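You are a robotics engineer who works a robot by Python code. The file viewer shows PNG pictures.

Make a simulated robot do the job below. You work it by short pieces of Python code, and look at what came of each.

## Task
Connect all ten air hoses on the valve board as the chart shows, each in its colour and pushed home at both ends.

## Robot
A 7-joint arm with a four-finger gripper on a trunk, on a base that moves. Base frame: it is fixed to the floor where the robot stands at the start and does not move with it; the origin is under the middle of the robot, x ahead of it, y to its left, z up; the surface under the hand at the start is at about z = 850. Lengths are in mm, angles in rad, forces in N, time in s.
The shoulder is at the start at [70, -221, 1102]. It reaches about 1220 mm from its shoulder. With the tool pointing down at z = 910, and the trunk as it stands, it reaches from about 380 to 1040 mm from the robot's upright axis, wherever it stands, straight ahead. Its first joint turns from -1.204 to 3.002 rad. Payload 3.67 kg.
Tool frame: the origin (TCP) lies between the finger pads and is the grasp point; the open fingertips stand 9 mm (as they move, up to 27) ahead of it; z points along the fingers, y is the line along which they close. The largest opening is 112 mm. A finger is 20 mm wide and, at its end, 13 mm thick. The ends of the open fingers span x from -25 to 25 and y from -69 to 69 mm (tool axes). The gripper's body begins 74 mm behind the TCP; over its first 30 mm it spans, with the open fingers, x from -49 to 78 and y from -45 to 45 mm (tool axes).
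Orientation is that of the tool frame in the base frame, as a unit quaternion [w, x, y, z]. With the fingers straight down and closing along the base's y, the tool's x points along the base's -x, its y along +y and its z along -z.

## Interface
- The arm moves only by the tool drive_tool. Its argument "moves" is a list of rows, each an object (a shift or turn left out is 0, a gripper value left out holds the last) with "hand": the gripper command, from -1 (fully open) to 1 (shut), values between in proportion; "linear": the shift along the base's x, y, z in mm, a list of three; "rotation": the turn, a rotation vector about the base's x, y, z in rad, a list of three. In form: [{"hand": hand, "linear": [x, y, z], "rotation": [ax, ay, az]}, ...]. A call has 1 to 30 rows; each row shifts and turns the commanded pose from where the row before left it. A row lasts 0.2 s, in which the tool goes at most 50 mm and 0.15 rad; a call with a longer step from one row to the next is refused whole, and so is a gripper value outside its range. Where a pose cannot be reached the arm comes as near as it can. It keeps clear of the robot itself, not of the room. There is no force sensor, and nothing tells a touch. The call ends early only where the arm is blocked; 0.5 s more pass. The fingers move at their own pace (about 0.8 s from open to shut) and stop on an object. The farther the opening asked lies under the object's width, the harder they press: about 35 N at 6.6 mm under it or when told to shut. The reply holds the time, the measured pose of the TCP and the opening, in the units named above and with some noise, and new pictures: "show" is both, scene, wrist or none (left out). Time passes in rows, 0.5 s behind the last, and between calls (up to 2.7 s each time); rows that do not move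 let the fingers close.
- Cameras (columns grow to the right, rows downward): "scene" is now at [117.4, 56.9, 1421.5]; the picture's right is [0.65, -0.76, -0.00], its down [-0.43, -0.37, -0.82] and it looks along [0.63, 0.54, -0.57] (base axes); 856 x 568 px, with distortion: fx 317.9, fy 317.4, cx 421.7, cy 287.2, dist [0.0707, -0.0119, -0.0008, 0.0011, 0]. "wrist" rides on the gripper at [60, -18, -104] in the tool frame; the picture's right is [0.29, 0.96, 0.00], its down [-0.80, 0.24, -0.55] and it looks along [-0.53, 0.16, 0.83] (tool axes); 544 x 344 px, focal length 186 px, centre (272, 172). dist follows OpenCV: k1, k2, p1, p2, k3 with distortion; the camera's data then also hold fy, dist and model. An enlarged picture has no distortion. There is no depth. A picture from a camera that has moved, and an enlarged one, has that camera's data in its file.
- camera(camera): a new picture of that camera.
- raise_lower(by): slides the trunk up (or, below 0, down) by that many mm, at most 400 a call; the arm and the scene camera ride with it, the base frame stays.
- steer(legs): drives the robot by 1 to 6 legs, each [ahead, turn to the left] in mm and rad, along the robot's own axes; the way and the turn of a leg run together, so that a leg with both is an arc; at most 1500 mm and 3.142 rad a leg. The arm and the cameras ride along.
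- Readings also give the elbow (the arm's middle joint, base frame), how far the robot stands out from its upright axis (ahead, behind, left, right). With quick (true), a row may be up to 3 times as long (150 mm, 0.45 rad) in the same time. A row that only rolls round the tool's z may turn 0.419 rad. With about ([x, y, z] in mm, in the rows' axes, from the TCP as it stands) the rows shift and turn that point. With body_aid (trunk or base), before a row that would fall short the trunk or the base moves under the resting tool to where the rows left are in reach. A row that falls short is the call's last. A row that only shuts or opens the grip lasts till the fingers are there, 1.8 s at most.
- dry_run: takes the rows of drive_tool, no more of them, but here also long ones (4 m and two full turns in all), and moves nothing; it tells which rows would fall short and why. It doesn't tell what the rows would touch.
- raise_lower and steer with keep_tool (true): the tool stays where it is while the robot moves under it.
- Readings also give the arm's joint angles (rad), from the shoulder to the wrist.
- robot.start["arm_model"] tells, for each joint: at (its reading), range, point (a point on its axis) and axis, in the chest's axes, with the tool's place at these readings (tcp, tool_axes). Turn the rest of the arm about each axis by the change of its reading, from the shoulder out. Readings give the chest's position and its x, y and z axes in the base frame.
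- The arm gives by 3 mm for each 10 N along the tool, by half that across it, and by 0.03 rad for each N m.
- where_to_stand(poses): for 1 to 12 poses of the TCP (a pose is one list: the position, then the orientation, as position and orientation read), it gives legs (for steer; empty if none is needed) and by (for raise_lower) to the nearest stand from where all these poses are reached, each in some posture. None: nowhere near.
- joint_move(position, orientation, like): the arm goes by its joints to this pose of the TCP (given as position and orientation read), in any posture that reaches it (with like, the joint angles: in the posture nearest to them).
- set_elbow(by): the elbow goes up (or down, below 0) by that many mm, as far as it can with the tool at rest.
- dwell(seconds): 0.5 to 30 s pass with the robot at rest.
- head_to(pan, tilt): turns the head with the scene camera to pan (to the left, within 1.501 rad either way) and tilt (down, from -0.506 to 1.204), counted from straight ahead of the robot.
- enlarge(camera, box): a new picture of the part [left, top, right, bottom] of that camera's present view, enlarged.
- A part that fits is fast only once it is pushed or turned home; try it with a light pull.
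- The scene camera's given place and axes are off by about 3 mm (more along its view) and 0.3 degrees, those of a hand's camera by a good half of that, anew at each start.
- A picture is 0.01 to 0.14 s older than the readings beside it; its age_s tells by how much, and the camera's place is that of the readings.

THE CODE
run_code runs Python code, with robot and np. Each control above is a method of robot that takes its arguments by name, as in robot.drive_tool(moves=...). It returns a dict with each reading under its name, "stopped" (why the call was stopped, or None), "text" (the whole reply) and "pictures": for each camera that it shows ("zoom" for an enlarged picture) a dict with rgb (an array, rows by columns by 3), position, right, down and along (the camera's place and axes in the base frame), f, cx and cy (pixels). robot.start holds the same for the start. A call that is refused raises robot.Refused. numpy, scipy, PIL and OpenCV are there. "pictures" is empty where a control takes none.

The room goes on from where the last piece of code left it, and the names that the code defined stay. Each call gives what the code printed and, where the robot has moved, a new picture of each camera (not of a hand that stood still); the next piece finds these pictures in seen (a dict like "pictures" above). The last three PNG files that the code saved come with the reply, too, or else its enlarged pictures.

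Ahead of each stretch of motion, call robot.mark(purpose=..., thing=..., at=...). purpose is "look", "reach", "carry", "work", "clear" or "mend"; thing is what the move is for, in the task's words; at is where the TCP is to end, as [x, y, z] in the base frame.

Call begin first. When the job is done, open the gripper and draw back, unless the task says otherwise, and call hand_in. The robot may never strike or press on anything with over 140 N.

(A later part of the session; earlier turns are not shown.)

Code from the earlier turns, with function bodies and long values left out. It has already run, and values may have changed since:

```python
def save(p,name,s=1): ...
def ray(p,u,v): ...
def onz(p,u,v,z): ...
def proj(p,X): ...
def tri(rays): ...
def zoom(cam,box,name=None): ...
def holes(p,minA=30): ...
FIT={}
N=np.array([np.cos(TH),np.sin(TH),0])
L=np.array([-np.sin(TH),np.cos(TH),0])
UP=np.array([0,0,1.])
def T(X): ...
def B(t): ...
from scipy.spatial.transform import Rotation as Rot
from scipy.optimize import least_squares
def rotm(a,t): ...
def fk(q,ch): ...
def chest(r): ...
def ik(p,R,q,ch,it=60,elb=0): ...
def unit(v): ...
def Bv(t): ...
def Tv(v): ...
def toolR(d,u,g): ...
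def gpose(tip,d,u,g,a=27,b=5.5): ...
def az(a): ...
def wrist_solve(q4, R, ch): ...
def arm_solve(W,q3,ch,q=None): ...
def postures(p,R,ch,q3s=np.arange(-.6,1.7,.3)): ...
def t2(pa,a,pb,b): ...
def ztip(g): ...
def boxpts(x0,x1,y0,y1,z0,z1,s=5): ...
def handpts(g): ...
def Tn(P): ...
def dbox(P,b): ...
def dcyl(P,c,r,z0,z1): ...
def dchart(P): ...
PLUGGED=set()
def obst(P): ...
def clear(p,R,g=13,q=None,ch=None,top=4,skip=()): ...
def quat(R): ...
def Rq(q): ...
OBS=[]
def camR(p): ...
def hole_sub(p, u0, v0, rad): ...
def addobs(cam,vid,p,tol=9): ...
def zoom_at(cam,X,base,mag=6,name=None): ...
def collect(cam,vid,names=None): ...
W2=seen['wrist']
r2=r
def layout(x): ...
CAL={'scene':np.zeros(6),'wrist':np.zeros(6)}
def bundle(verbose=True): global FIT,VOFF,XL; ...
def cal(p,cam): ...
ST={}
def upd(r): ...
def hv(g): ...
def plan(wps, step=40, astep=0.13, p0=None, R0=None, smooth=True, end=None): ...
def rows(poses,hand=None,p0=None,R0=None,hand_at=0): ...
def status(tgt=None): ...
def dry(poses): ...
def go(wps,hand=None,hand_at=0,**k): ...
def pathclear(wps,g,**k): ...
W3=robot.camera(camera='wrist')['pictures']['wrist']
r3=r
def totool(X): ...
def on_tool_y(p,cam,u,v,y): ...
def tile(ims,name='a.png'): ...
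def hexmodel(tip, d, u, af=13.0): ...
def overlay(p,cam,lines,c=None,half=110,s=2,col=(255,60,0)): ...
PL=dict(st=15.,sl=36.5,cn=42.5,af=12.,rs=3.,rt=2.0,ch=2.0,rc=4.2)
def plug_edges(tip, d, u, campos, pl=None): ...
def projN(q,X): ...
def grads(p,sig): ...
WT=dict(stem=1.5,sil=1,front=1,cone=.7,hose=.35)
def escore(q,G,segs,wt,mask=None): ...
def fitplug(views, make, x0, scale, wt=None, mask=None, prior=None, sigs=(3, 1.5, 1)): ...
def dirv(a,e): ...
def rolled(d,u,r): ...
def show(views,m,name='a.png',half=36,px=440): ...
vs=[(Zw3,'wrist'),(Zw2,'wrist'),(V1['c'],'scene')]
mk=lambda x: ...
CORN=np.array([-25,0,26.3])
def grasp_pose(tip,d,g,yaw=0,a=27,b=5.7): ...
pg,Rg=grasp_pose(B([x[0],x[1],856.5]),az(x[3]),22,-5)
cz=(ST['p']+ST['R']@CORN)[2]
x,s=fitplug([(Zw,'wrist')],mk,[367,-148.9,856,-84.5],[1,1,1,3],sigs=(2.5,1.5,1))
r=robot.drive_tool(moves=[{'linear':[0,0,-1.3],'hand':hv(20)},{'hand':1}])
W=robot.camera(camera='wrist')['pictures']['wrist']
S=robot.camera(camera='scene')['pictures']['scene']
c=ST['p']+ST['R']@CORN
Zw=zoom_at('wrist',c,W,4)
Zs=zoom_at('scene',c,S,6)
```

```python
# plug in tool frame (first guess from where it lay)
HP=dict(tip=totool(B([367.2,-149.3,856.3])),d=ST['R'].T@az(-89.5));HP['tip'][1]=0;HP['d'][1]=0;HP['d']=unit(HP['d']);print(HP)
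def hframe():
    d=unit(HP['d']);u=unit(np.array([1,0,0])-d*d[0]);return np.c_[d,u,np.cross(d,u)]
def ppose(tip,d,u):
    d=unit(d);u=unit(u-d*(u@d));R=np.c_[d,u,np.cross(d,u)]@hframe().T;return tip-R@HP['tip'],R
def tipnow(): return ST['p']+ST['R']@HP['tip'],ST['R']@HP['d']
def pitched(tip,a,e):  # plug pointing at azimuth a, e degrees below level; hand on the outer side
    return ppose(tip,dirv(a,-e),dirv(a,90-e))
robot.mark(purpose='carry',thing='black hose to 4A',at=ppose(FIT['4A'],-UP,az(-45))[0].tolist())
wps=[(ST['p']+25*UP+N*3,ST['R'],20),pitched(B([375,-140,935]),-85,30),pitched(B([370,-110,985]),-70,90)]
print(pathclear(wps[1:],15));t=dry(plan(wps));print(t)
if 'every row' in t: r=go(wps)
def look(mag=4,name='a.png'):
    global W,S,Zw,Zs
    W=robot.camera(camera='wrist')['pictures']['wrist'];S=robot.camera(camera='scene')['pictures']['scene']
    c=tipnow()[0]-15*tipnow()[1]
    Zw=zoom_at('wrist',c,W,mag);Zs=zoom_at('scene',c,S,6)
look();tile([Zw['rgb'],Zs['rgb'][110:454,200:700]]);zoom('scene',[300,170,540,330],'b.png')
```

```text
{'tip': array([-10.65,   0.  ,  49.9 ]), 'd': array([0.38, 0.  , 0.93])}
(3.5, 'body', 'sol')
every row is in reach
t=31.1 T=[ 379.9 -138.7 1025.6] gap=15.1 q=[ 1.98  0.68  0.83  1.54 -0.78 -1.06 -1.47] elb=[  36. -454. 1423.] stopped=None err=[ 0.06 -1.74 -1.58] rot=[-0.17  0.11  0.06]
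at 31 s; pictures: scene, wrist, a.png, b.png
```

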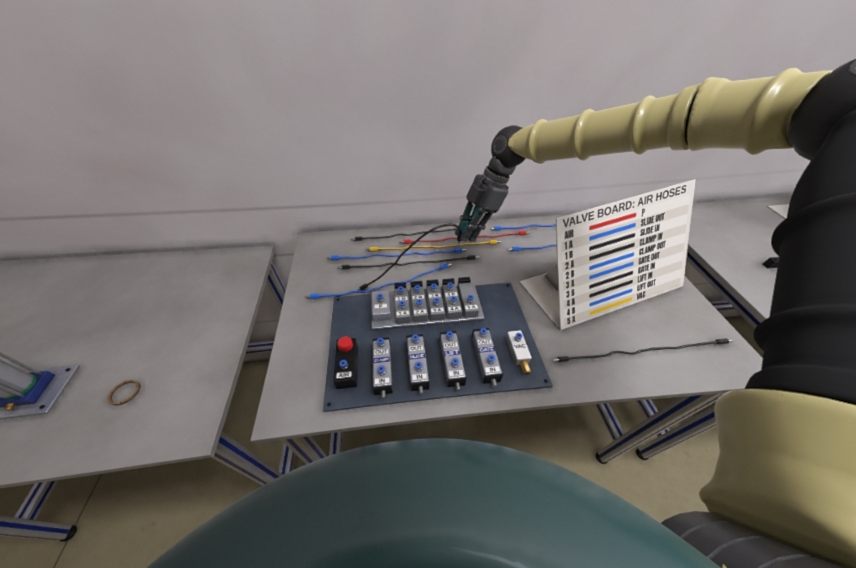

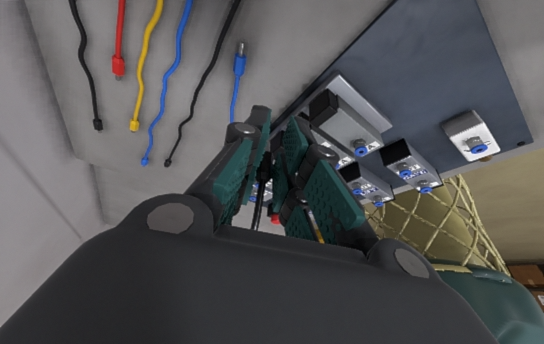

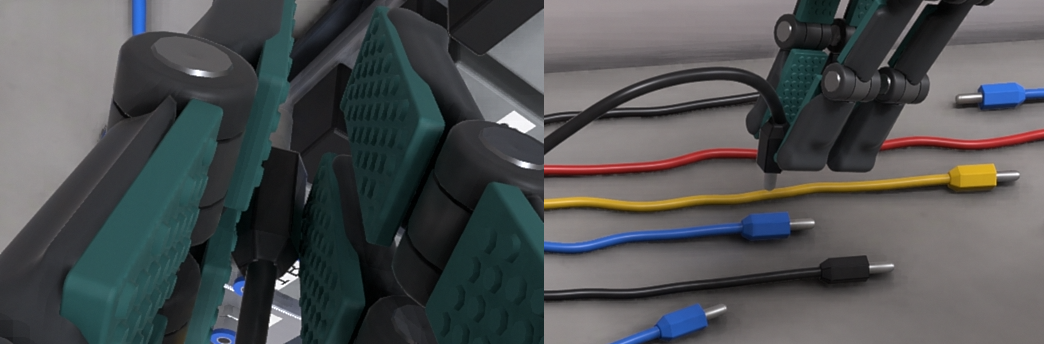

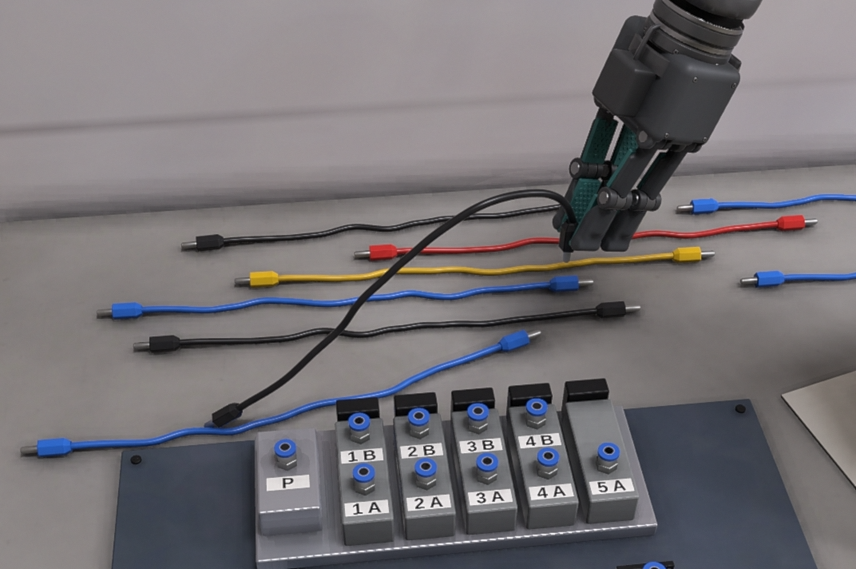

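```python
def fingerboxes(g):
    bx=[]
    for s in(1,-1):
        y0,y1=sorted((s*(g/2-.3),s*(g/2+13)));y2,y3=sorted((s*(g/2+2),s*(g/2+23)))
        for x0,x1 in((-25,-5),(5,25.5)):
            bx.append([x0,x1,y0,y1,-20,26.8]);bx.append([x0-1,x1+1,y2,y3,-75,-10])
    bx.append([-45,35,-45,45,-175,-76]);return np.array(bx,float)
def occmask(X,q,v):
    p,R=v[2];sh=X.shape[:-1];Xt=(X.reshape(-1,3)-p)@R;o=R.T@(q['position']-p);D=o-Xt;bx=fingerboxes(v[3] if len(v)>3 else ST['gap'])
    if o[2]<-90 and np.linalg.norm(o)<200:bx=bx[:-1]
    D=np.where(abs(D)<1e-9,1e-9,D)
    t0=(bx[:,None,0::2]-Xt)/D;t1=(bx[:,None,1::2]-Xt)/D
    tn=np.minimum(t0,t1).max(2);tf=np.maximum(t0,t1).min(2);ln=np.linalg.norm(D,axis=1)
    hit=((np.minimum(tf,1)-np.maximum(tn,0))*ln>1.0).any(0);return (~hit).reshape(sh)*1.
def mkh(x):
    # x: ahead of corner, in from corner, y, pitch(deg), yaw(deg), roll(deg)
    g=np.radians(x[3]);d=np.array([np.sin(g),0,np.cos(g)]);u=np.array([np.cos(g),0,-np.sin(g)])
    d2=unit(d+np.tan(np.radians(x[4]))*np.array([0,1,0]))
    c=CORN+x[1]*u+np.array([0,x[2],0]);return c+x[0]*d2,d2,rolled(d2,u,x[5])
def view(Z,cam): return (Z,cam,(ST['p'].copy(),ST['R'].copy()),ST['gap'])
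def fithand(views,x0,sd=(3,1.5,.7,3,2,12),k=1.5):
    x0=np.array(x0,float);sd=np.array(sd)
    return fitplug(views,mkh,x0,[1,1,.6,3,2,8],mask=occmask,prior=lambda x:k*(((x-x0)/sd)**2).sum(),sigs=(2,1.3,.9))
HV=[view(Zs,'scene'),view(Zw,'wrist')]
for r0 in (0,15,-15):
    xh,s=fithand(HV,[27,4.5,0,22,0,r0]);print(xh,s)
xh,s=fithand(HV,[27,4.5,0,22,0,0])
show(HV,mkh(xh),half=28,px=600)
```

```text
[26.55  5.62  0.49 22.73 -1.04  1.48] 82.82933786193905
[26.58  5.65  0.47 22.7  -1.12  2.2 ] 80.97626420224586
[26.49  5.35  0.49 23.45 -1.1  -4.51] 76.90820639231443
at 31 s; pictures: a.png
```

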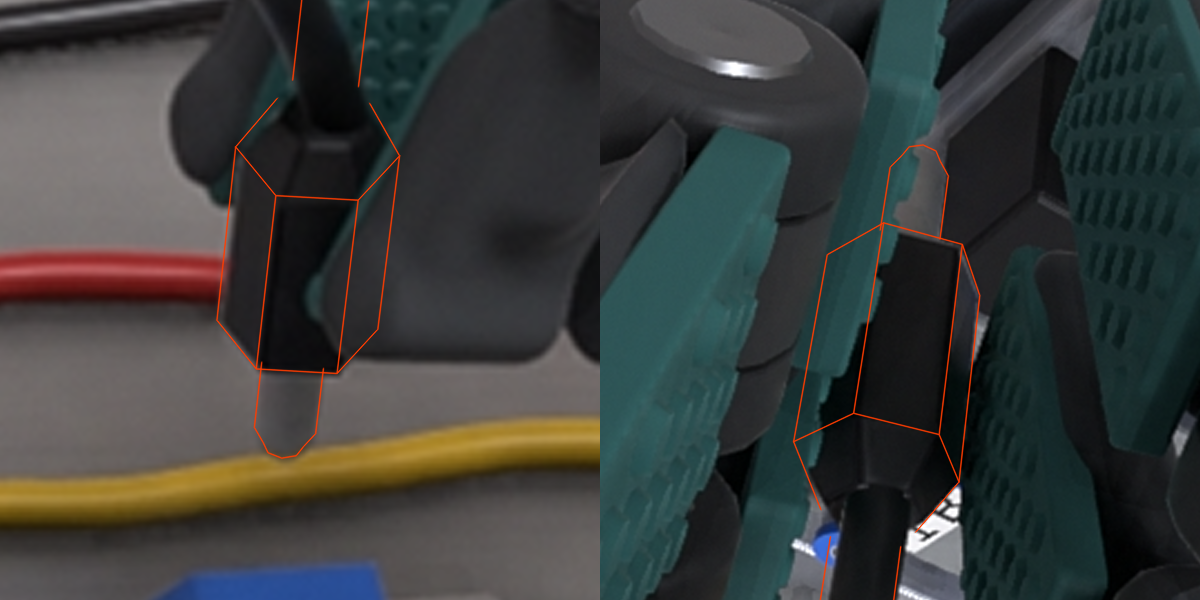

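```python
print(collect('wrist','W4'));bundle(False);print(CAL,T(FIT['4A']))
def sethp(x):
    m=mkh(x);HP.update(tip=m[0],d=m[1],x=np.array(x))
sethp(xh)
port='4A';lean=-45
wps=[ppose(FIT[port]+45*UP+N*25-L*10,-UP,az(-52)),ppose(FIT[port]+10*UP,-UP,az(lean))+(15,)]
print(pathclear(wps,15));t=dry(plan(wps));print(t)
if 'every row' in t: r=go(wps)
look();print('tip rel',Tv(tipnow()[0]-FIT[port]),Tv(tipnow()[1]))
tile([Zw['rgb'],Zs['rgb'][110:454,200:700]]);zoom('scene',[300,200,540,360],'b.png')
```

```text
['LIFT_OUT', 'LIFT_IN', 'GATE_OUT', 'GATE_IN', '5A', 'P', 'VAC']
{'scene': array([-0.52, -0.06,  5.84, -1.77,  2.64, -1.78]), 'wrist': array([-0.2 ,  0.99,  2.87, -3.13,  1.53,  0.13])} [229.96 -78.47 919.17]
(18.0, 'Bf', '4B')
every row is in reach
t=33.0 T=[249.7 -96.9 971.9] gap=15.1 q=[ 1.95  0.7   0.83  1.81 -0.92 -1.06 -1.67] elb=[  33. -466. 1414.] stopped=None err=[-0.5   0.42  1.59] rot=[-0.19  0.05  0.17]
tip rel [-0.59  0.23 11.55] [-0. -0. -1.]
at 34 s; pictures: scene, wrist, a.png, b.png
```

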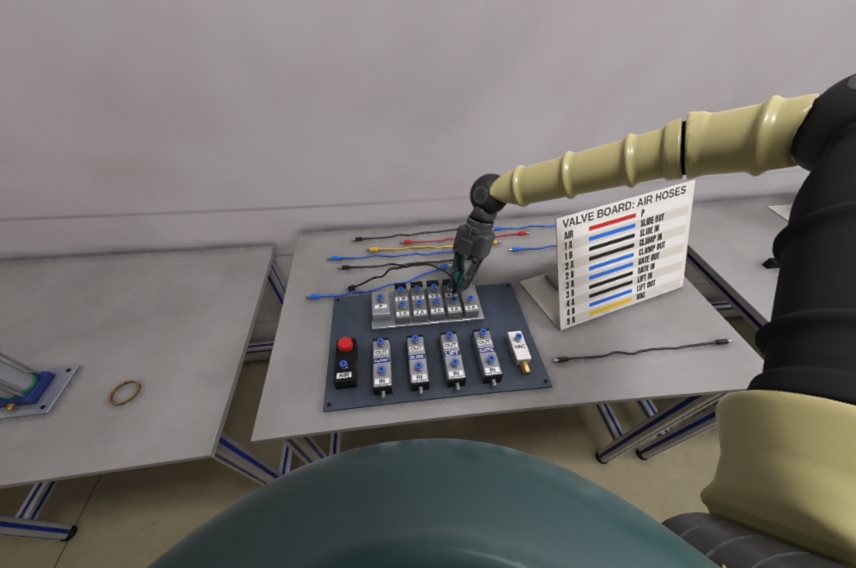

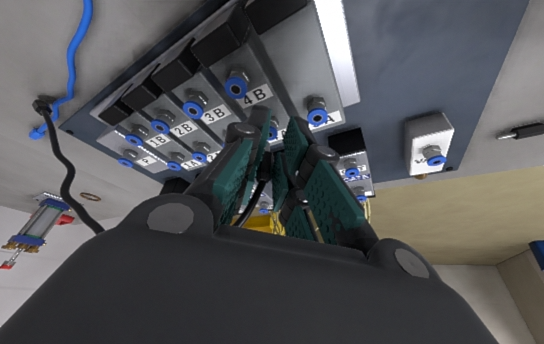

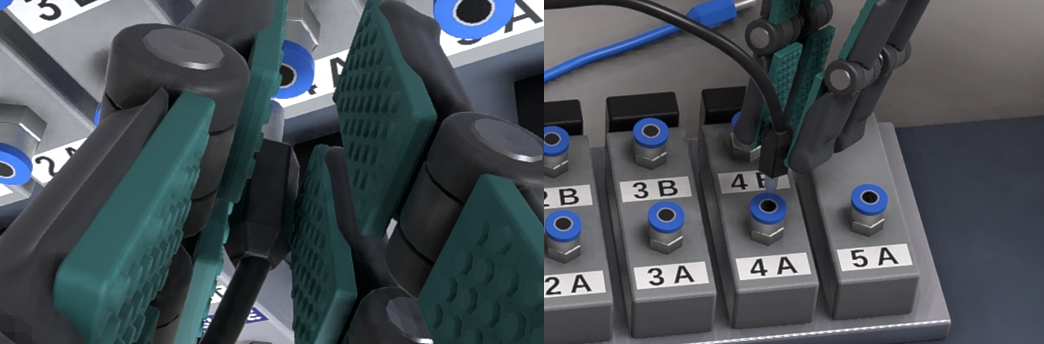

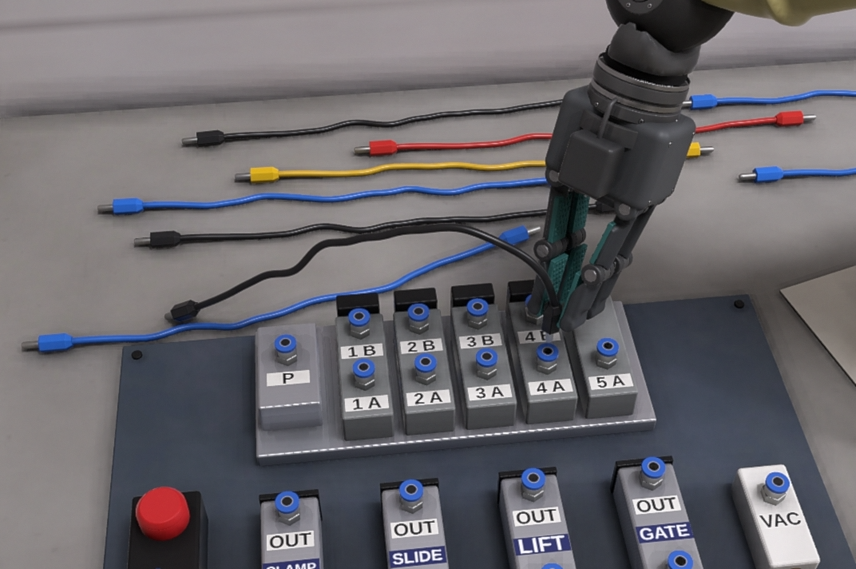

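```python
print(collect('wrist','W5'),collect('scene','S5',['4A','5A','3A','2A','LIFT_OUT','P']));bundle()
def ring(X,r): return [X+r*(np.cos(a)*N+np.sin(a)*L) for a in np.linspace(0,2*np.pi,33)]
def showins(views,port,name='a.png',half=26,px=520):
    ims=[];m=mkh(HP['x'])
    for v in views:
        q=cal(v[0],v[1]);tip,d,u=v[2][0]+v[2][1]@m[0],v[2][1]@m[1],v[2][1]@m[2]
        c=tip-8*d;h=half*q['f']/((c-q['position'])@q['along'])
        ims.append(overlay(v[0],v[1],[s[:2] for s in plug_edges(tip,d,u,q['position']) if s[2] in('stem','sil','front')]+[ring(FIT[port],8.4),ring(FIT[port],4.1)],c,h,px/2/h))
    tile(ims,name)
look(6);HV2=[view(Zs,'scene'),view(Zw,'wrist')]
xh2,s=fithand(HV2,xh);print(xh,xh2,s)
xh3,s=fithand(HV+HV2,xh);print(xh3,s)
sethp(xh2);print('tip rel',Tv(tipnow()[0]-FIT[port]),Tv(tipnow()[1]));showins(HV2,port)
```

```text
['SLIDE_IN', '2A', '1A', '2B', '1B', '3B', '4B', '5A', 'P', 'VAC'] ['3B', '2B', '1B', '5A', '3A', '2A', '1A', 'GATE_OUT', 'LIFT_OUT', 'VAC', 'SLIDE_OUT', 'P']
layout [309.31 859.95   0.42 911.19 919.22  84.78  73.81 177.47 227.33 -59.88  45.87 207.38  -3.06] 
 sd [0.46 0.3  0.   0.26 0.23]
scene [-1.28  0.29  4.1  -1.84  3.04 -1.38] [0.61 0.66 0.93 0.65 0.61 0.49]
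wrist [ 0.31  1.41  2.4  -2.77  1.74  0.36] [0.26 0.2  0.27 0.54 0.52 0.67]
('scene', 'S3') 20 rms mm 0.03 [ 0.12 -0.02  0.22 -0.02  0.13  0.09]
('scene', 'S5') 12 rms mm 0.03 [ 0.05 -0.05 -0.02  0.04  0.08 -0.02]
('scene', 'V0') 19 rms mm 0.04 [-0.19  0.1  -0.02 -0.11 -0.19 -0.03]
('scene', 'V1') 20 rms mm 0.03 [ 0.   -0.03 -0.14  0.08 -0.01 -0.04]
('wrist', 'W1') 10 rms mm 0.07 [ 0.12 -0.07 -0.15  0.7   0.33  0.32]
('wrist', 'W2') 7 rms mm 0.03 [ 0.08  0.14 -0.07 -0.42  0.25  0.39]
('wrist', 'W3') 5 rms mm 0.04 [-0.44 -0.14  0.24 -0.67 -0.62 -0.62]
('wrist', 'W4') 7 rms mm 0.06 [-0.07  0.09  0.63  0.04 -0.63  1.29]
('wrist', 'W5') 10 rms mm 0.03 [ 0.2   0.01 -0.51  0.12  0.85 -1.52]
[26.55  5.62  0.49 22.73 -1.04  1.48] [27.33  6.32 -0.25 21.31 -1.39  1.85] 85.73704612402646
[26.46  5.24  1.18 22.48 -1.44  3.34] 121.41241111687214
tip rel [ 0.78  0.38 10.55] [-0.01  0.02 -1.  ]
at 34 s; pictures: a.png
```

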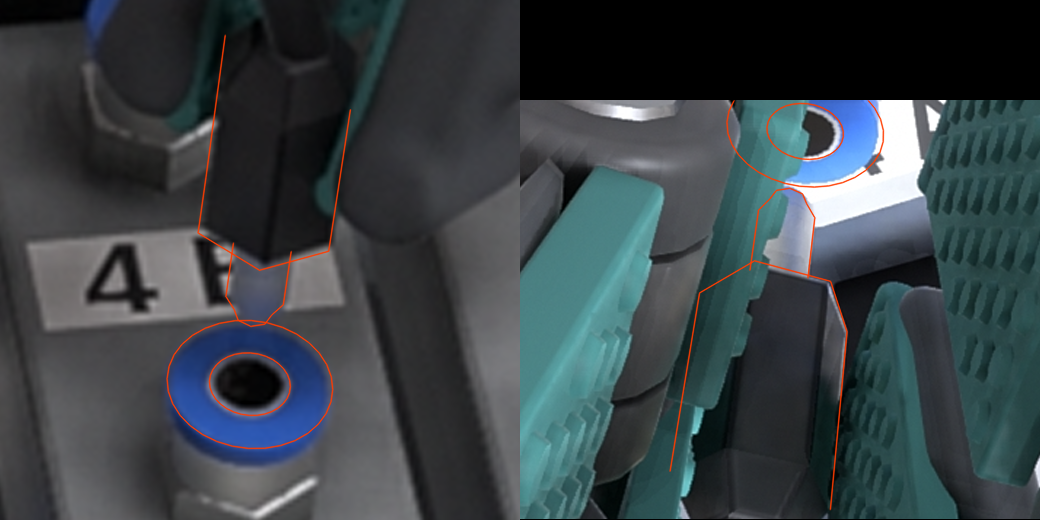

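```python
prs=[(robot.start,robot.start['pictures']['wrist']),(r2,W2),(r3,W3)]
for r_,p_ in prs: print(Rq(r_['orientation']).T@(p_['position']-np.array(r_['position'])),np.round(Rq(r_['orientation']).T@camR(p_),4).tolist())
RC=Rot.from_matrix([Rq(r_['orientation']).T@camR(p_) for r_,p_ in prs]).mean().as_matrix()
TC=np.mean([Rq(r_['orientation']).T@(p_['position']-np.array(r_['position'])) for r_,p_ in prs],0)
def cal(p,cam):
    q=dict(p);R=camR(p);c=CAL[cam]+p.get('off',0);q['position']=np.array(p['position'])+R@c[:3];R=R@Rot.from_rotvec(c[3:]*1e-3).as_matrix()
    q['right'],q['down'],q['along']=R.T
    q['cx']=p['cx']-.5;q['cy']=p['cy']-.5;return q
def toolpose(p,off=None):
    R=camR(p);pos=np.array(p['position'],float)
    if off is not None: pos=pos+R@off[:3];R=R@Rot.from_rotvec(off[3:]*1e-3).as_matrix()
    Rt=R@RC.T;return pos-Rt@TC,Rt
VN=[10]
def localize(cam,names=None):
    VN[0]+=1;vid=f'{cam[0].upper()}{VN[0]}';got=collect(cam,vid,names);ob=[o for o in OBS if o[0]==cam and o[1]==vid]
    if not ob:return np.zeros(6),got
    def res(v):
        c=CAL[cam]+v;RM=Rot.from_rotvec(c[3:]*1e-3).as_matrix();out=[]
        for _,_,k,xy,pos,R,f in ob:
            Y=RM.T@(R.T@(FIT[k]-pos)-c[:3]);out.append((Y[:2]/Y[2]-xy)*f/.4)
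        return np.concatenate(out+[v/([.3,.3,.3,.3,.3,.3] if cam=='scene' else [.4,.4,.4,1.5,1.5,1.5])])
    return least_squares(res,np.zeros(6),loss='soft_l1',f_scale=2).x,got
def look(mag=5,anchor=None):
    global W,S,Zw,Zs,TP
    W=robot.camera(camera='wrist')['pictures']['wrist'];S=robot.camera(camera='scene')['pictures']['scene']
    p,R=toolpose(W);print('pose drift since reading',Tv(p-ST['p']).round(2));ST.update(p=p,R=R)
    ow=os_=np.zeros(6)
    if anchor:
        near=sorted(FIT,key=lambda k:np.linalg.norm(FIT[k]-FIT[anchor]))
        ow,g1=localize('wrist');os_,g2=localize('scene',near[:7]);print('anchors',len(g1),ow.round(2),len(g2),os_.round(2))
    TP=toolpose(W,ow);c=TP[0]+TP[1]@(HP['tip']-10*HP['d'])
    Zw=zoom_at('wrist',c,W,mag);Zs=zoom_at('scene',c,S,6);Zw['off']=ow;Zs['off']=os_
    return [(Zs,'scene',TP,ST['gap']),(Zw,'wrist',TP,ST['gap'])]
def tiptrue(): return TP[0]+TP[1]@HP['tip'],TP[1]@HP['d']
HV2=look(5,port)
xh2,s=fithand(HV2,xh);print(xh,xh2,s)
sethp(xh2);print('tip rel',Tv(tiptrue()[0]-FIT[port]),Tv(tiptrue()[1]));showins(HV2,port)
```

```text
[  58.64  -17.78 -102.44] [[0.2878, -0.7969, -0.5311], [0.9577, 0.2401, 0.1587], [0.0011, -0.5544, 0.8323]]
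[  59.17  -18.99 -101.69] [[0.2887, -0.7977, -0.5294], [0.9574, 0.2401, 0.1603], [-0.0007, -0.5532, 0.8331]]
[  60.59  -18.11 -103.49] [[0.2874, -0.7979, -0.5298], [0.9578, 0.2378, 0.1614], [-0.0027, -0.5539, 0.8326]]
pose drift since reading [ 1.72 -1.44  0.02]
anchors 11 [ 0.21  0.03 -0.52  0.23  0.83 -1.64] 11 [ 0.06 -0.06 -0.03  0.03  0.07 -0.02]
[26.55  5.62  0.49 22.73 -1.04  1.48] [27.38  3.8  -0.2  22.84 -1.04  2.22] 90.12473447828329
tip rel [ 1.2  -0.45 10.99] [-0. -0. -1.]
at 34 s; pictures: a.png
```

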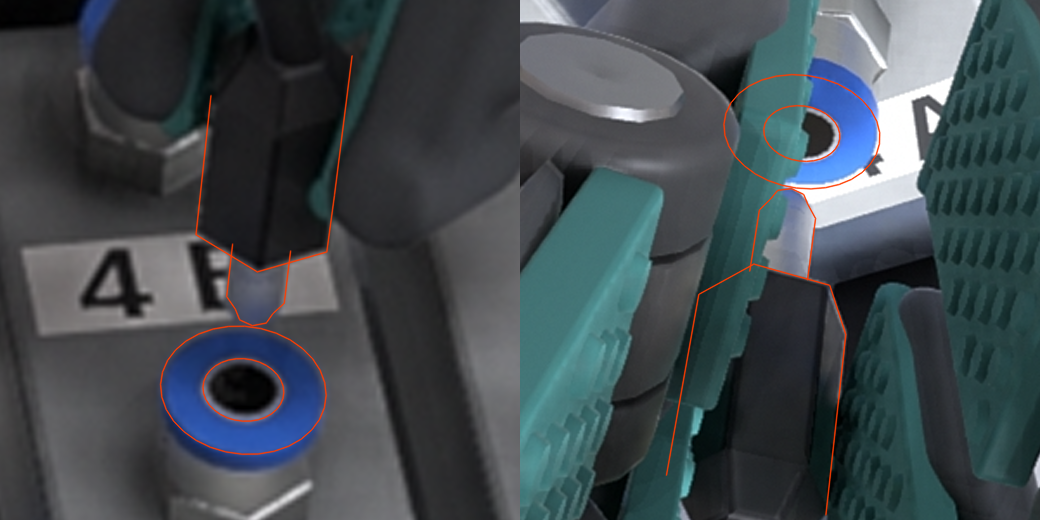

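```python
def nudge(vs,hand=None):
    rw=[{'linear':np.round(v,3).tolist()} for v in vs]
    if hand is not None: rw[0]['hand']=hand
    r=robot.drive_tool(moves=rw);upd(r);status();return r
robot.mark(purpose='work',thing='black hose into 4A',at=ppose(FIT[port]-15*UP,-UP,az(lean))[0].tolist())
e=FIT[port]-tiptrue()[0];exy=e*[1,1,0]
nudge([exy-3*UP,-4*UP,-4*UP,(e[2]+11-5)*UP])
HV2=look(5,port);x,s=fithand(HV2,xh2);print(x,s);sethp(x);print('tip rel',Tv(tiptrue()[0]-FIT[port]),Tv(tiptrue()[1]));showins(HV2,port,px=440)
```

```text
t=34.9 T=[247.9 -95.9 955.8] gap=15.1 q=[ 1.93  0.7   0.82  1.8  -0.92 -1.04 -1.67] elb=[  41. -461. 1406.] stopped=None
pose drift since reading [ 2.44 -1.67  1.13]
anchors 10 [ 0.43 -0.43 -0.28 -0.7   0.24 -1.57] 12 [ 0.08 -0.05  0.01  0.    0.1   0.04]
[27.8   3.29 -0.14 23.14  0.04  0.57] 83.10479819704382
tip rel [-0.71 -0.03 -4.78] [-0.01 -0.02 -1.  ]
at 35 s; pictures: scene, wrist, a.png
```

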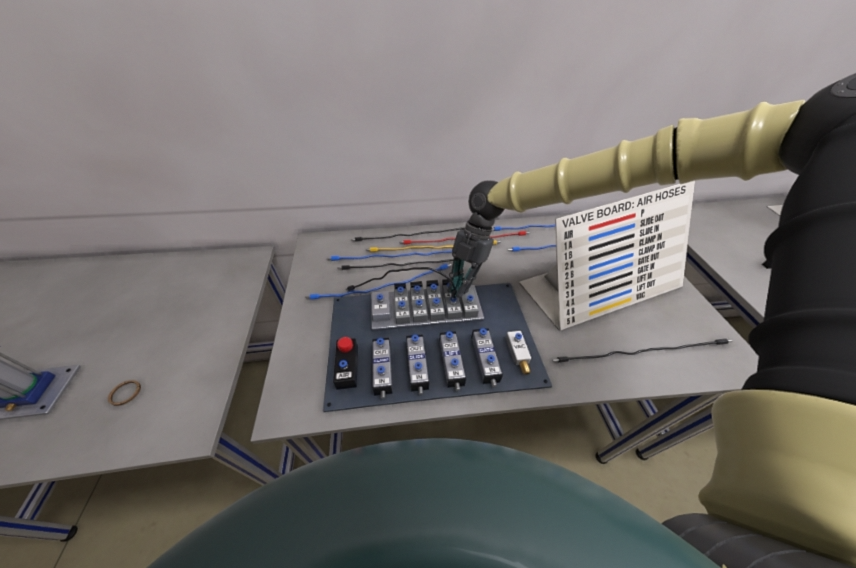

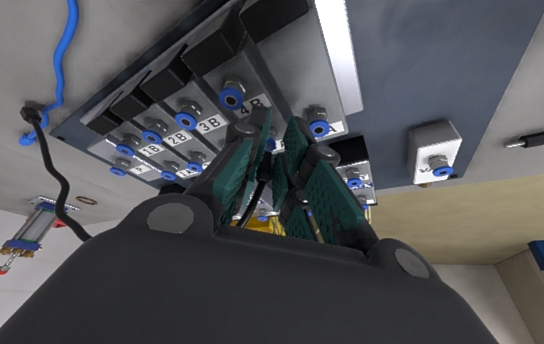

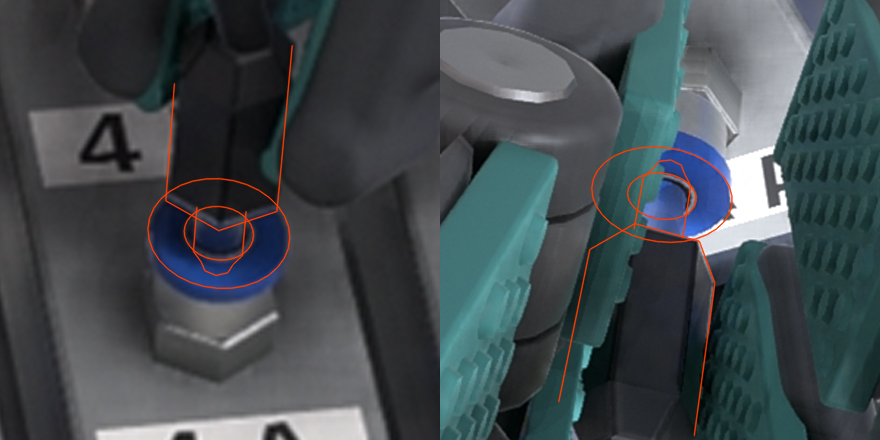

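```python
p_before=TP[0].copy()
nudge([-4.5*UP,-4.5*UP,-4*UP])
HV2=look(5,port);x,s=fithand(HV2,HP['x']);print(x,s);print('moved',Tv(TP[0]-p_before),'tip rel (unslipped)',Tv(tiptrue()[0]-FIT[port]));sethp(x);print('tip rel',Tv(tiptrue()[0]-FIT[port]),Tv(tiptrue()[1]));showins(HV2,port,px=440)
```

```text
t=36.0 T=[249.2 -97.  946.4] gap=15.1 q=[ 1.92  0.69  0.82  1.79 -0.92 -1.03 -1.68] elb=[  38. -461. 1401.] stopped=None
pose drift since reading [ 1.89  0.18 -1.22]
anchors 8 [ 1.02  0.64 -0.57 -0.94  0.55  0.89] 12 [ 0.   -0.05 -0.06  0.02  0.03  0.04]
[27.41  4.07 -0.3  27.31  0.08  1.41] 65.15562583294773
moved [  0.01   0.27 -10.75] tip rel (unslipped) [ -0.76   0.52 -15.37]
tip rel [  1.33  -1.3  -14.61] [ 0.04 -0.07 -1.  ]
at 36 s; pictures: scene, wrist, a.png
```

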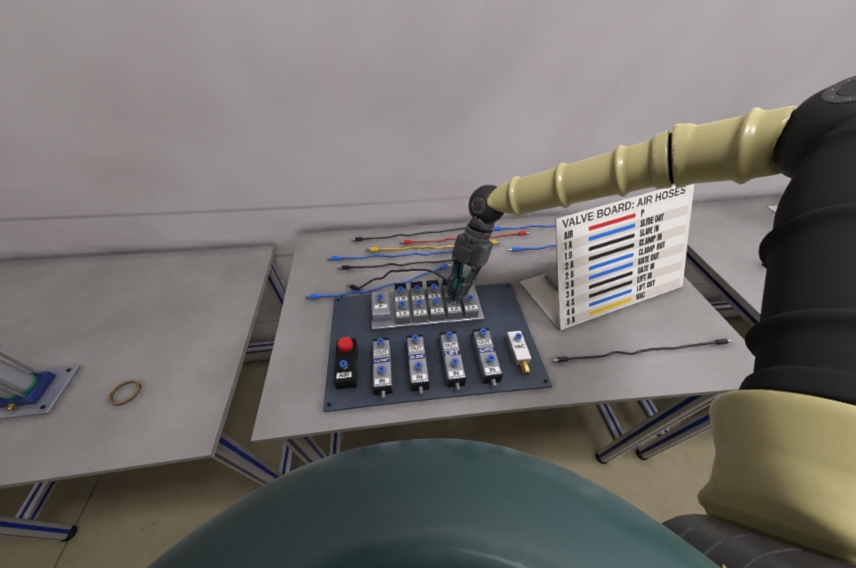

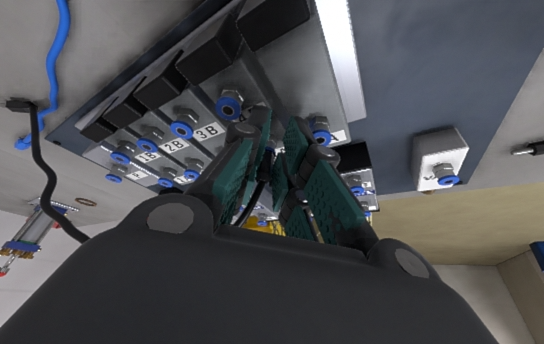

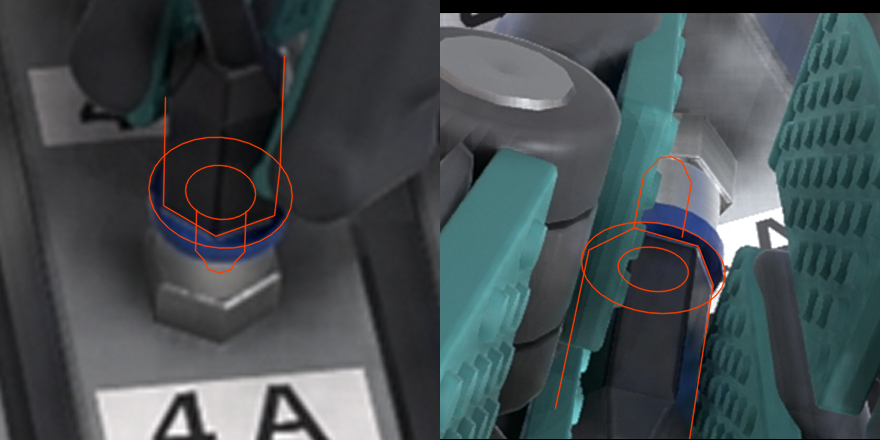

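```python
p_before=TP[0].copy();Zs_b,Zw_b=Zs,Zw
nudge([3*UP,2.5*UP])
HV2=look(5,port);print('moved',Tv(TP[0]-p_before),'tip rel (unslipped)',Tv(tiptrue()[0]-FIT[port]))
def crop(p,cam,c,half,px=330):
    q=cal(p,cam);h=half*q['f']/((c-q['position'])@q['along']);return overlay(p,cam,[],c,h,px/2/h)
c=FIT[port]+5*UP
tile([crop(Zs_b,'scene',c,22),crop(Zs,'scene',c,22),crop(Zw_b,'wrist',c,22),crop(Zw,'wrist',c,22)])
```

```text
t=36.6 T=[248.8 -96.8 946.7] gap=15.1 q=[ 1.93  0.69  0.81  1.8  -0.93 -1.02 -1.67] elb=[  39. -461. 1401.] stopped=None
pose drift since reading [ 0.55  0.17 -1.3 ]
anchors 8 [ 0.25 -0.41 -1.53 -2.62  2.3   1.25] 12 [ 0.01  0.01 -0.1  -0.03  0.03  0.02]
moved [-0.32  0.05  0.11] tip rel (unslipped) [  1.35  -1.4  -14.73]
at 37 s; pictures: scene, wrist, a.png
```

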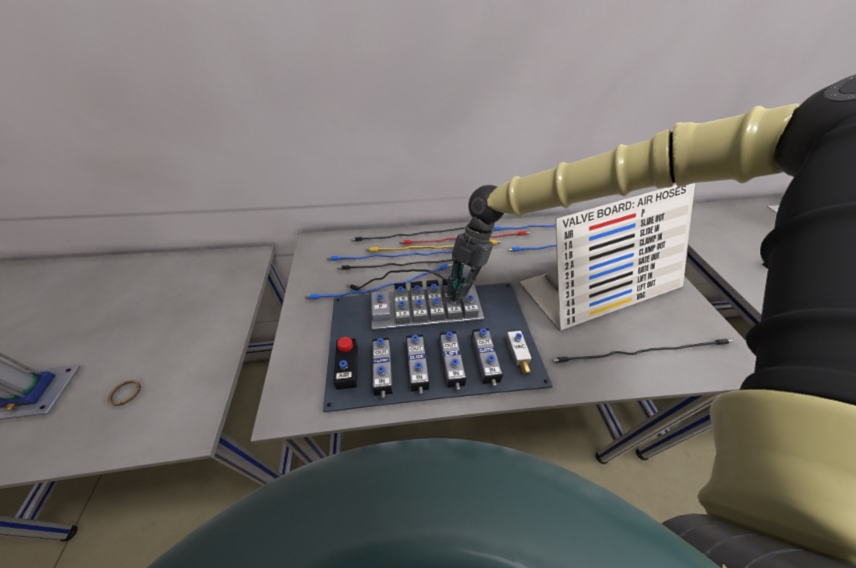

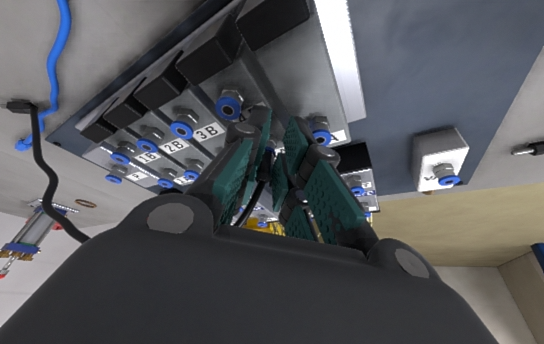

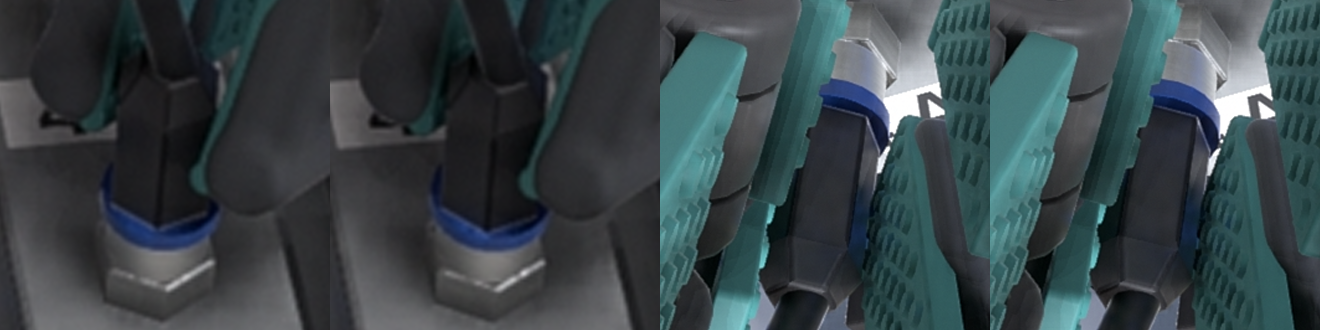

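```python
PLUGGED.add('4A')
def sync():
    p,R=toolpose(robot.camera(camera='wrist')['pictures']['wrist']);ST.update(p=p,R=R)
_upd=upd
def upd(r): _upd(r);sync()
u=az(lean);p0=ST['p'].copy();R0=ST['R'].copy()
robot.mark(purpose='clear',thing='black hose at 4A',at=(p0+150*UP+30*u).tolist())
r=robot.drive_tool(moves=[{'hand':hv(20)},{'linear':(14*UP+6*u).tolist()},{'linear':(25*UP+16*u).tolist(),'hand':hv(32)},{'linear':(45*UP+10*u).tolist()},{'linear':(45*UP+10*L).tolist()},{'linear':(30*UP+20*L).tolist()}]);upd(r);status()
S=robot.camera(camera='scene')['pictures']['scene'];W=robot.camera(camera='wrist')['pictures']['wrist']
Za=zoom('scene',[320,230,490,343],'a.png');Zs=zoom_at('scene',B([360,210,860]),S,6);Zw=zoom_at('wrist',B([360,210,860]),W,4)
tile([Zw['rgb'],Zs['rgb'][110:454,200:700]],'b.png')
```

```text
t=38.9 T=[ 271.3  -88.8 1108.3] gap=32.0 q=[ 2.11  0.7   0.89  1.77 -0.79 -1.23 -1.66] elb=[  11. -462. 1473.] stopped=None
at 39 s; pictures: scene, wrist, a.png, b.png
```

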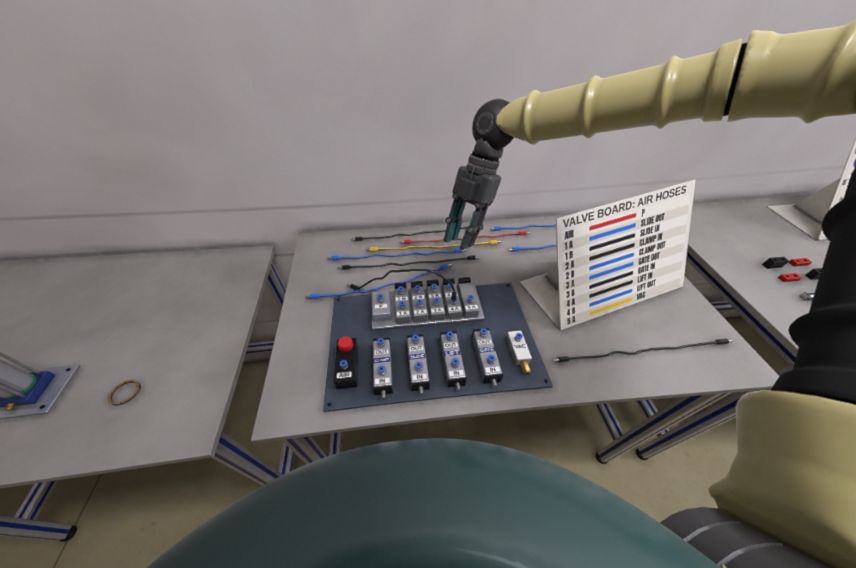

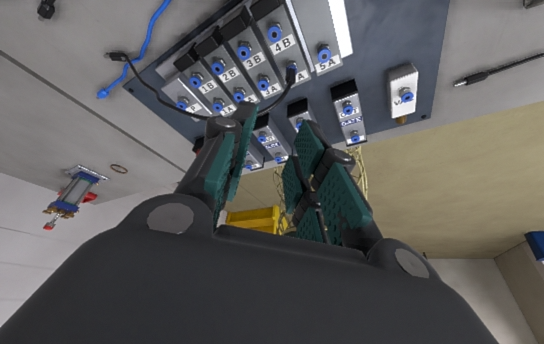

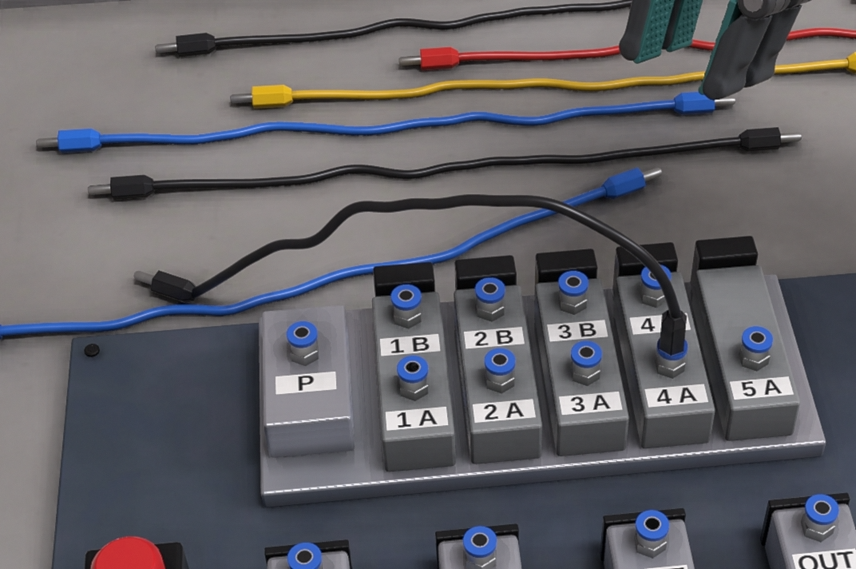

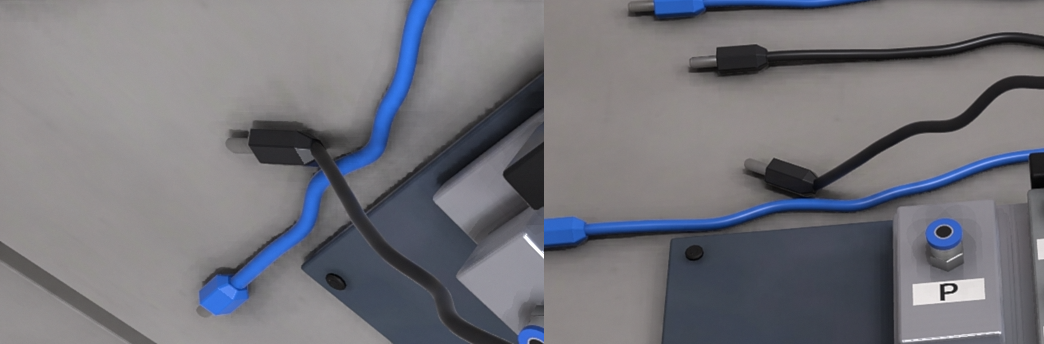

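```python
def tri2(pa,a,pb,b,ca='scene',cb='wrist'):
    X,e=tri([ray(cal(pa,ca),*a),ray(cal(pb,cb),*b)]);return X,round(e[0],1)
def lying(views,tip,junc,elev=True):
    d=Tv(tip-junc);a=np.degrees(np.arctan2(d[1],d[0]));e=np.degrees(np.arctan2(d[2],np.hypot(d[0],d[1])))
    mk=lambda x:(B(x[:3]),dirv(x[3],x[4]),rolled(dirv(x[3],x[4]),dirv(x[3],x[4]+90),x[5]))
    best=None
    for r0 in(0,20,-20):
        x,s=fitplug(views,mk,[*T(tip),a,e,r0],[1,1,1,3,3,8],sigs=(2,1.3,.9),wt=dict(WT,hose=0))
        if best is None or s>best[1]:best=(x,s)
    print('plug',best[0],round(best[1],1));return best[0],mk(best[0])
tipX,e1=tri2(Zs,(744-544+200,164+110),Zw,(227,142));jX,e2=tri2(Zs,(816-544+200,184+110),Zw,(315,146));print(T(tipX),e1,T(jX),e2)
vs=[(Zs,'scene'),(Zw,'wrist')];xf,mf=lying(vs,tipX,jX);show(vs,mf,px=400,half=30)
Zw4=zoom('wrist',[90,20,330,172],'b.png')
```

```text
[371.24 220.39 854.3 ] 1.1 [351.71 183.56 856.05] 0.9
plug [369.78 218.84 856.29  60.86   1.67  -4.64] 113.0
at 39 s; pictures: a.png, b.png
```

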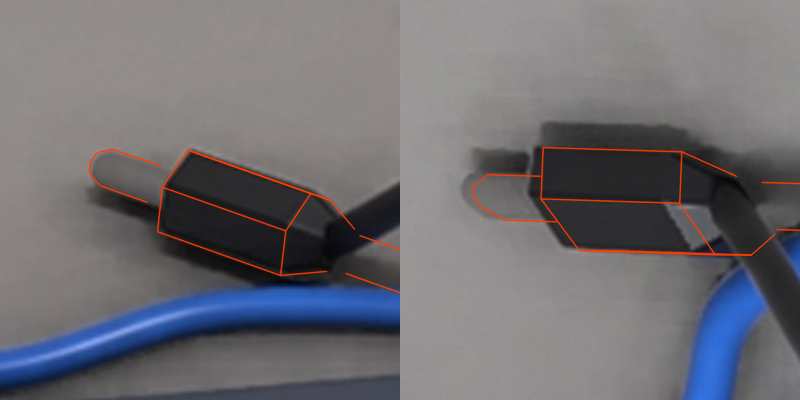

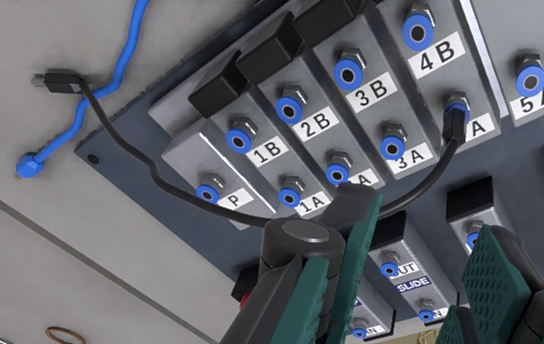

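```python
def curve3(pa,ca,pb,cb):
    cb=np.array(cb,float);t=np.linspace(0,len(cb)-1,400);pts=np.c_[np.interp(t,range(len(cb)),cb[:,0]),np.interp(t,range(len(cb)),cb[:,1])]
    qa,qb=cal(pa,'scene'),cal(pb,'wrist');rb=[ray(qb,*p) for p in pts];out=[]
    for a in ca:
        ra=ray(qa,*a);c=[tri([ra,x]) for x in rb];i=np.argmin([e[0] for X,e in c]);out.append(np.r_[T(c[i][0]),c[i][1][0]])
    return np.array(out)
C=curve3(Za,[(192,293),(230,272),(270,246),(310,240),(350,209),(400,205),(480,200),(550,204),(600,228),(650,262),(672,295),(674,312)],Zw4,[(82,84),(100,115),(120,138),(148,158),(160,183),(195,202),(230,214),(265,222),(320,225),(385,213),(415,192),(440,165),(453,143)])
print(C.round(0))
print('blue',[T(onz(cal(Za,'scene'),u,v,853)).round() for u,v in[(120,323),(170,309),(220,310),(270,296)]])
```

```text
[[ 346.  183.  861.    0.]
 [ 328.  157.  896.    0.]
 [ 321.  131.  922.    0.]
 [ 305.  108.  941.    0.]
 [ 296.   85.  972.    0.]
 [ 281.   59.  988.    0.]
 [ 264.   19. 1004.    0.]
 [ 252.  -14. 1010.    0.]
 [ 240.  -38. 1002.    0.]
 [ 234.  -63.  980.    0.]
 [ 232.  -76.  956.    0.]
 [ 229.  -77.  946.    1.]]
blue [array([334., 226., 853.]), array([342., 197., 853.]), array([338., 168., 853.]), array([345., 138., 853.])]
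at 39 s; pictures: none, as the robot has not moved
```

```python
def hand_fix():
    global handpts
    def handpts(g):
        zt=ztip(g);parts={}
        for nm,(x0,x1) in dict(A=(-25,-5),Bf=(5,25)).items():
            parts[nm]=np.vstack([boxpts(x0,x1,*sorted((s*g/2,s*(g/2+13))),zt-36,zt,2.5) for s in(1,-1)])
        parts['knuck']=np.vstack([boxpts(-26,26,*sorted((s*(g/2+3),s*(g/2+23))),zt-60,zt-40) for s in(1,-1)]+[boxpts(-25,25,*sorted((s*(g/2+3),s*max(38,g/2+20))),-74,zt-60) for s in(1,-1)])
        parts['body']=np.vstack([boxpts(-33,36,-45,45,-150,-74,8),boxpts(-49,-33,-25,25,-140,-95,8),boxpts(-42,42,-42,42,-185,-150,10)])
        parts['cam']=boxpts(40,80,-40,3,-128,-86,6)
        return parts
hand_fix()
tipf=B([xf[0],xf[1],856.5])
for g in(42,46,50):
    pg,Rg=grasp_pose(tipf,az(xf[3]),g,0,a=28,b=5.5);print(g,clear(pg,Rg,32,top=5))
    for a in (90,-90,135): print('   ',a,clear(*gpose(FIT['LIFT_IN']-15*UP,-UP,az(a),g,28,5),15,top=4))
pg,Rg=grasp_pose(tipf,az(xf[3]),45,0,a=28,b=5.5)
for qq,m,e in postures(pg+200*UP,Rg,ST['ch'],[0,.3,.6,.9]):
    if m>0 and qq[5]<0: print('above',qq,e.round(),np.array([T(fk(ST['q']+(qq-ST['q'])*s,ST['ch'])[0]) for s in np.linspace(0,1,6)]).round().tolist())
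for qq,m,e in postures(pg,Rg,ST['ch'],[0,.3,.6,.9]):
    if m>0 and qq[5]<0: print('grasp',qq,e.round())
for a in(90,135,-90):
  for qq,m,e in postures(*gpose(FIT['LIFT_IN'],-UP,az(a),45),ST['ch'],[0,.3,.6,.9,1.2]):
    if m>0 and qq[5]<0: print(a,qq,e.round())
```

```text
42 [(0.5, 'A', 'table'), (2.3, 'A', 'board'), (10.2, 'body', 'valves'), (12.6, 'body', 'P'), (14.1, 'body', 'sol')]
    90 [(2.5, 'A', 'LIFT_IN'), (2.7, 'Bf', 'cyl'), (10.0, 'Bf', 'LIFT_IN'), (15.8, 'A', 'cyl')]
    -90 [(2.5, 'A', 'LIFT_IN'), (4.7, 'Bf', 'cyl'), (10.0, 'Bf', 'LIFT_IN'), (15.8, 'A', 'cyl')]
    135 [(-4.3, 'Bf', 'cyl'), (2.5, 'A', 'LIFT_IN'), (10.0, 'Bf', 'LIFT_IN'), (15.8, 'A', 'cyl')]
46 [(0.5, 'A', 'table'), (2.8, 'A', 'board'), (16.0, 'body', 'P'), (16.2, 'body', 'valves'), (21.3, 'Bf', 'table')]
    90 [(0.4, 'Bf', 'cyl'), (1.6, 'A', 'LIFT_IN'), (8.7, 'Bf', 'LIFT_IN'), (14.8, 'A', 'cyl')]
    -90 [(1.6, 'A', 'LIFT_IN'), (2.3, 'Bf', 'cyl'), (8.7, 'Bf', 'LIFT_IN'), (14.8, 'A', 'cyl')]
    135 [(-6.8, 'Bf', 'cyl'), (1.6, 'A', 'LIFT_IN'), (8.7, 'Bf', 'LIFT_IN'), (14.8, 'A', 'cyl')]
50 [(0.5, 'A', 'table'), (3.1, 'A', 'board'), (19.7, 'Bf', 'table'), (21.4, 'Bf', 'board'), (21.6, 'body', 'P')]
    90 [(-1.5, 'Bf', 'cyl'), (1.0, 'A', 'LIFT_IN'), (7.3, 'Bf', 'LIFT_IN'), (11.6, 'cam', 'CLAMP_IN')]
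    -90 [(0.2, 'Bf', 'cyl'), (1.0, 'A', 'LIFT_IN'), (7.3, 'Bf', 'LIFT_IN'), (13.1, 'knuck', 'GATE_IN')]
    135 [(-9.1, 'Bf', 'cyl'), (1.0, 'A', 'LIFT_IN'), (7.3, 'Bf', 'LIFT_IN'), (13.9, 'A', 'cyl')]
above [ 2.39 -0.14  0.3   1.84  1.67 -0.43  0.8 ] [  21.  -66. 1631.] [[271.0, -88.0, 1108.0], [233.0, 33.0, 1126.0], [226.0, 129.0, 1140.0], [254.0, 194.0, 1134.0], [303.0, 216.0, 1111.0], [356.0, 194.0, 1087.0]]
above [ 2.24  0.18  0.6   1.84  1.18 -0.05  1.03] [  67. -219. 1576.] [[271.0, -88.0, 1108.0], [258.0, 25.0, 1128.0], [268.0, 115.0, 1147.0], [297.0, 176.0, 1150.0], [332.0, 202.0, 1128.0], [356.0, 194.0, 1087.0]]
above [ 2.04  0.39  0.9   1.84 -1.58 -0.26 -2.71] [  93. -318. 1481.] [[271.0, -88.0, 1108.0], [309.0, -47.0, 1087.0], [342.0, 1.0, 1077.0], [364.0, 59.0, 1075.0], [370.0, 125.0, 1079.0], [356.0, 194.0, 1087.0]]
grasp [ 2.03 -0.12  0.3   1.73  2.08 -0.43  0.23] [ 122.  -77. 1479.]
grasp [ 1.9   0.17  0.6   1.73  2.63 -0.16 -0.62] [ 143. -215. 1417.]
grasp [ 1.71  0.36  0.9   1.73 -2.3  -0.23 -2.21] [ 138. -307. 1326.]
90 [ 2.14 -0.12  0.6   2.18 -1.24 -1.2  -2.97] [  95.  -64. 1531.]
90 [ 1.83  0.21  0.9   2.18 -1.47 -1.68 -2.87] [ 147. -233. 1388.]
135 [ 2.13 -0.16  0.6   2.47 -1.92 -1.27 -2.99] [  93.  -44. 1526.]
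-90 [ 2.19  0.89  0.3   2.35 -0.31 -0.19 -1.73] [ -68. -545. 1446.]
-90 [ 1.99  1.12  0.6   2.35 -1.12 -0.37 -0.98] [-124. -604. 1353.]
-90 [ 1.75  1.22  0.9   2.35 -1.28 -0.51 -0.85] [-155. -624. 1293.]
-90 [ 1.48  1.27  1.2   2.35 -1.36 -0.61 -0.8 ] [-176. -632. 1250.]
at 39 s; pictures: none, as the robot has not moved
```

```python
pg,Rg=grasp_pose(tipf,az(xf[3]),44,0,a=28,b=5.0)
pa=pg+170*UP+35*az(xf[3])
c=[x for x in postures(pa,Rg,ST['ch'],[.35]) if x[1]>0 and x[0][5]<0];qq=c[0][0];print(qq)
print(np.array([T(fk(ST['q']+(qq-ST['q'])*s,ST['ch'])[0]) for s in np.linspace(0,1,7)]).round().tolist())
robot.mark(purpose='reach',thing='free end of black hose from 4A',at=pg.tolist())
r=robot.joint_move(position=pa.tolist(),orientation=quat(Rg),like=qq.tolist());upd(r);status((pa,Rg))
wps=[(pg+60*UP+25*az(xf[3]),Rg),(pg+20*UP+3*az(xf[3]),Rg,20)]
t=dry(plan(wps));print(t)
if 'every row' in t: r=go(wps)
def lookat(X,mag=4):
    global W,S,Zw,Zs
    W=robot.camera(camera='wrist')['pictures']['wrist'];S=robot.camera(camera='scene')['pictures']['scene']
    Zw=zoom_at('wrist',X,W,mag);Zs=zoom_at('scene',X,S,6);tile([Zw['rgb'],Zs['rgb'][110:454,200:700]])
lookat(tipf-20*az(xf[3]))
```

```text
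[ 2.3  -0.13  0.35  1.77  1.73 -0.37  0.72]
[[271.0, -88.0, 1108.0], [243.0, 18.0, 1121.0], [237.0, 108.0, 1133.0], [255.0, 178.0, 1133.0], [290.0, 223.0, 1117.0], [333.0, 238.0, 1088.0], [372.0, 224.0, 1058.0]]
t=43.6 T=[ 373.3  221.7 1058.9] gap=32.0 q=[ 2.3  -0.13  0.35  1.77  1.73 -0.37  0.72] elb=[  50.  -68. 1599.] stopped=None err=[ 0.83 -1.9   1.18] rot=[ 0.04 -0.04  0.04]
every row is in reach
t=45.3 T=[355.8 197.1 906. ] gap=32.0 q=[ 2.08 -0.17  0.26  1.75  2.07 -0.49  0.3 ] elb=[ 108.  -51. 1497.] stopped=None err=[-1.04  1.48 -1.72] rot=[0.1  0.   0.15]
at 45 s; pictures: scene, wrist, a.png
```

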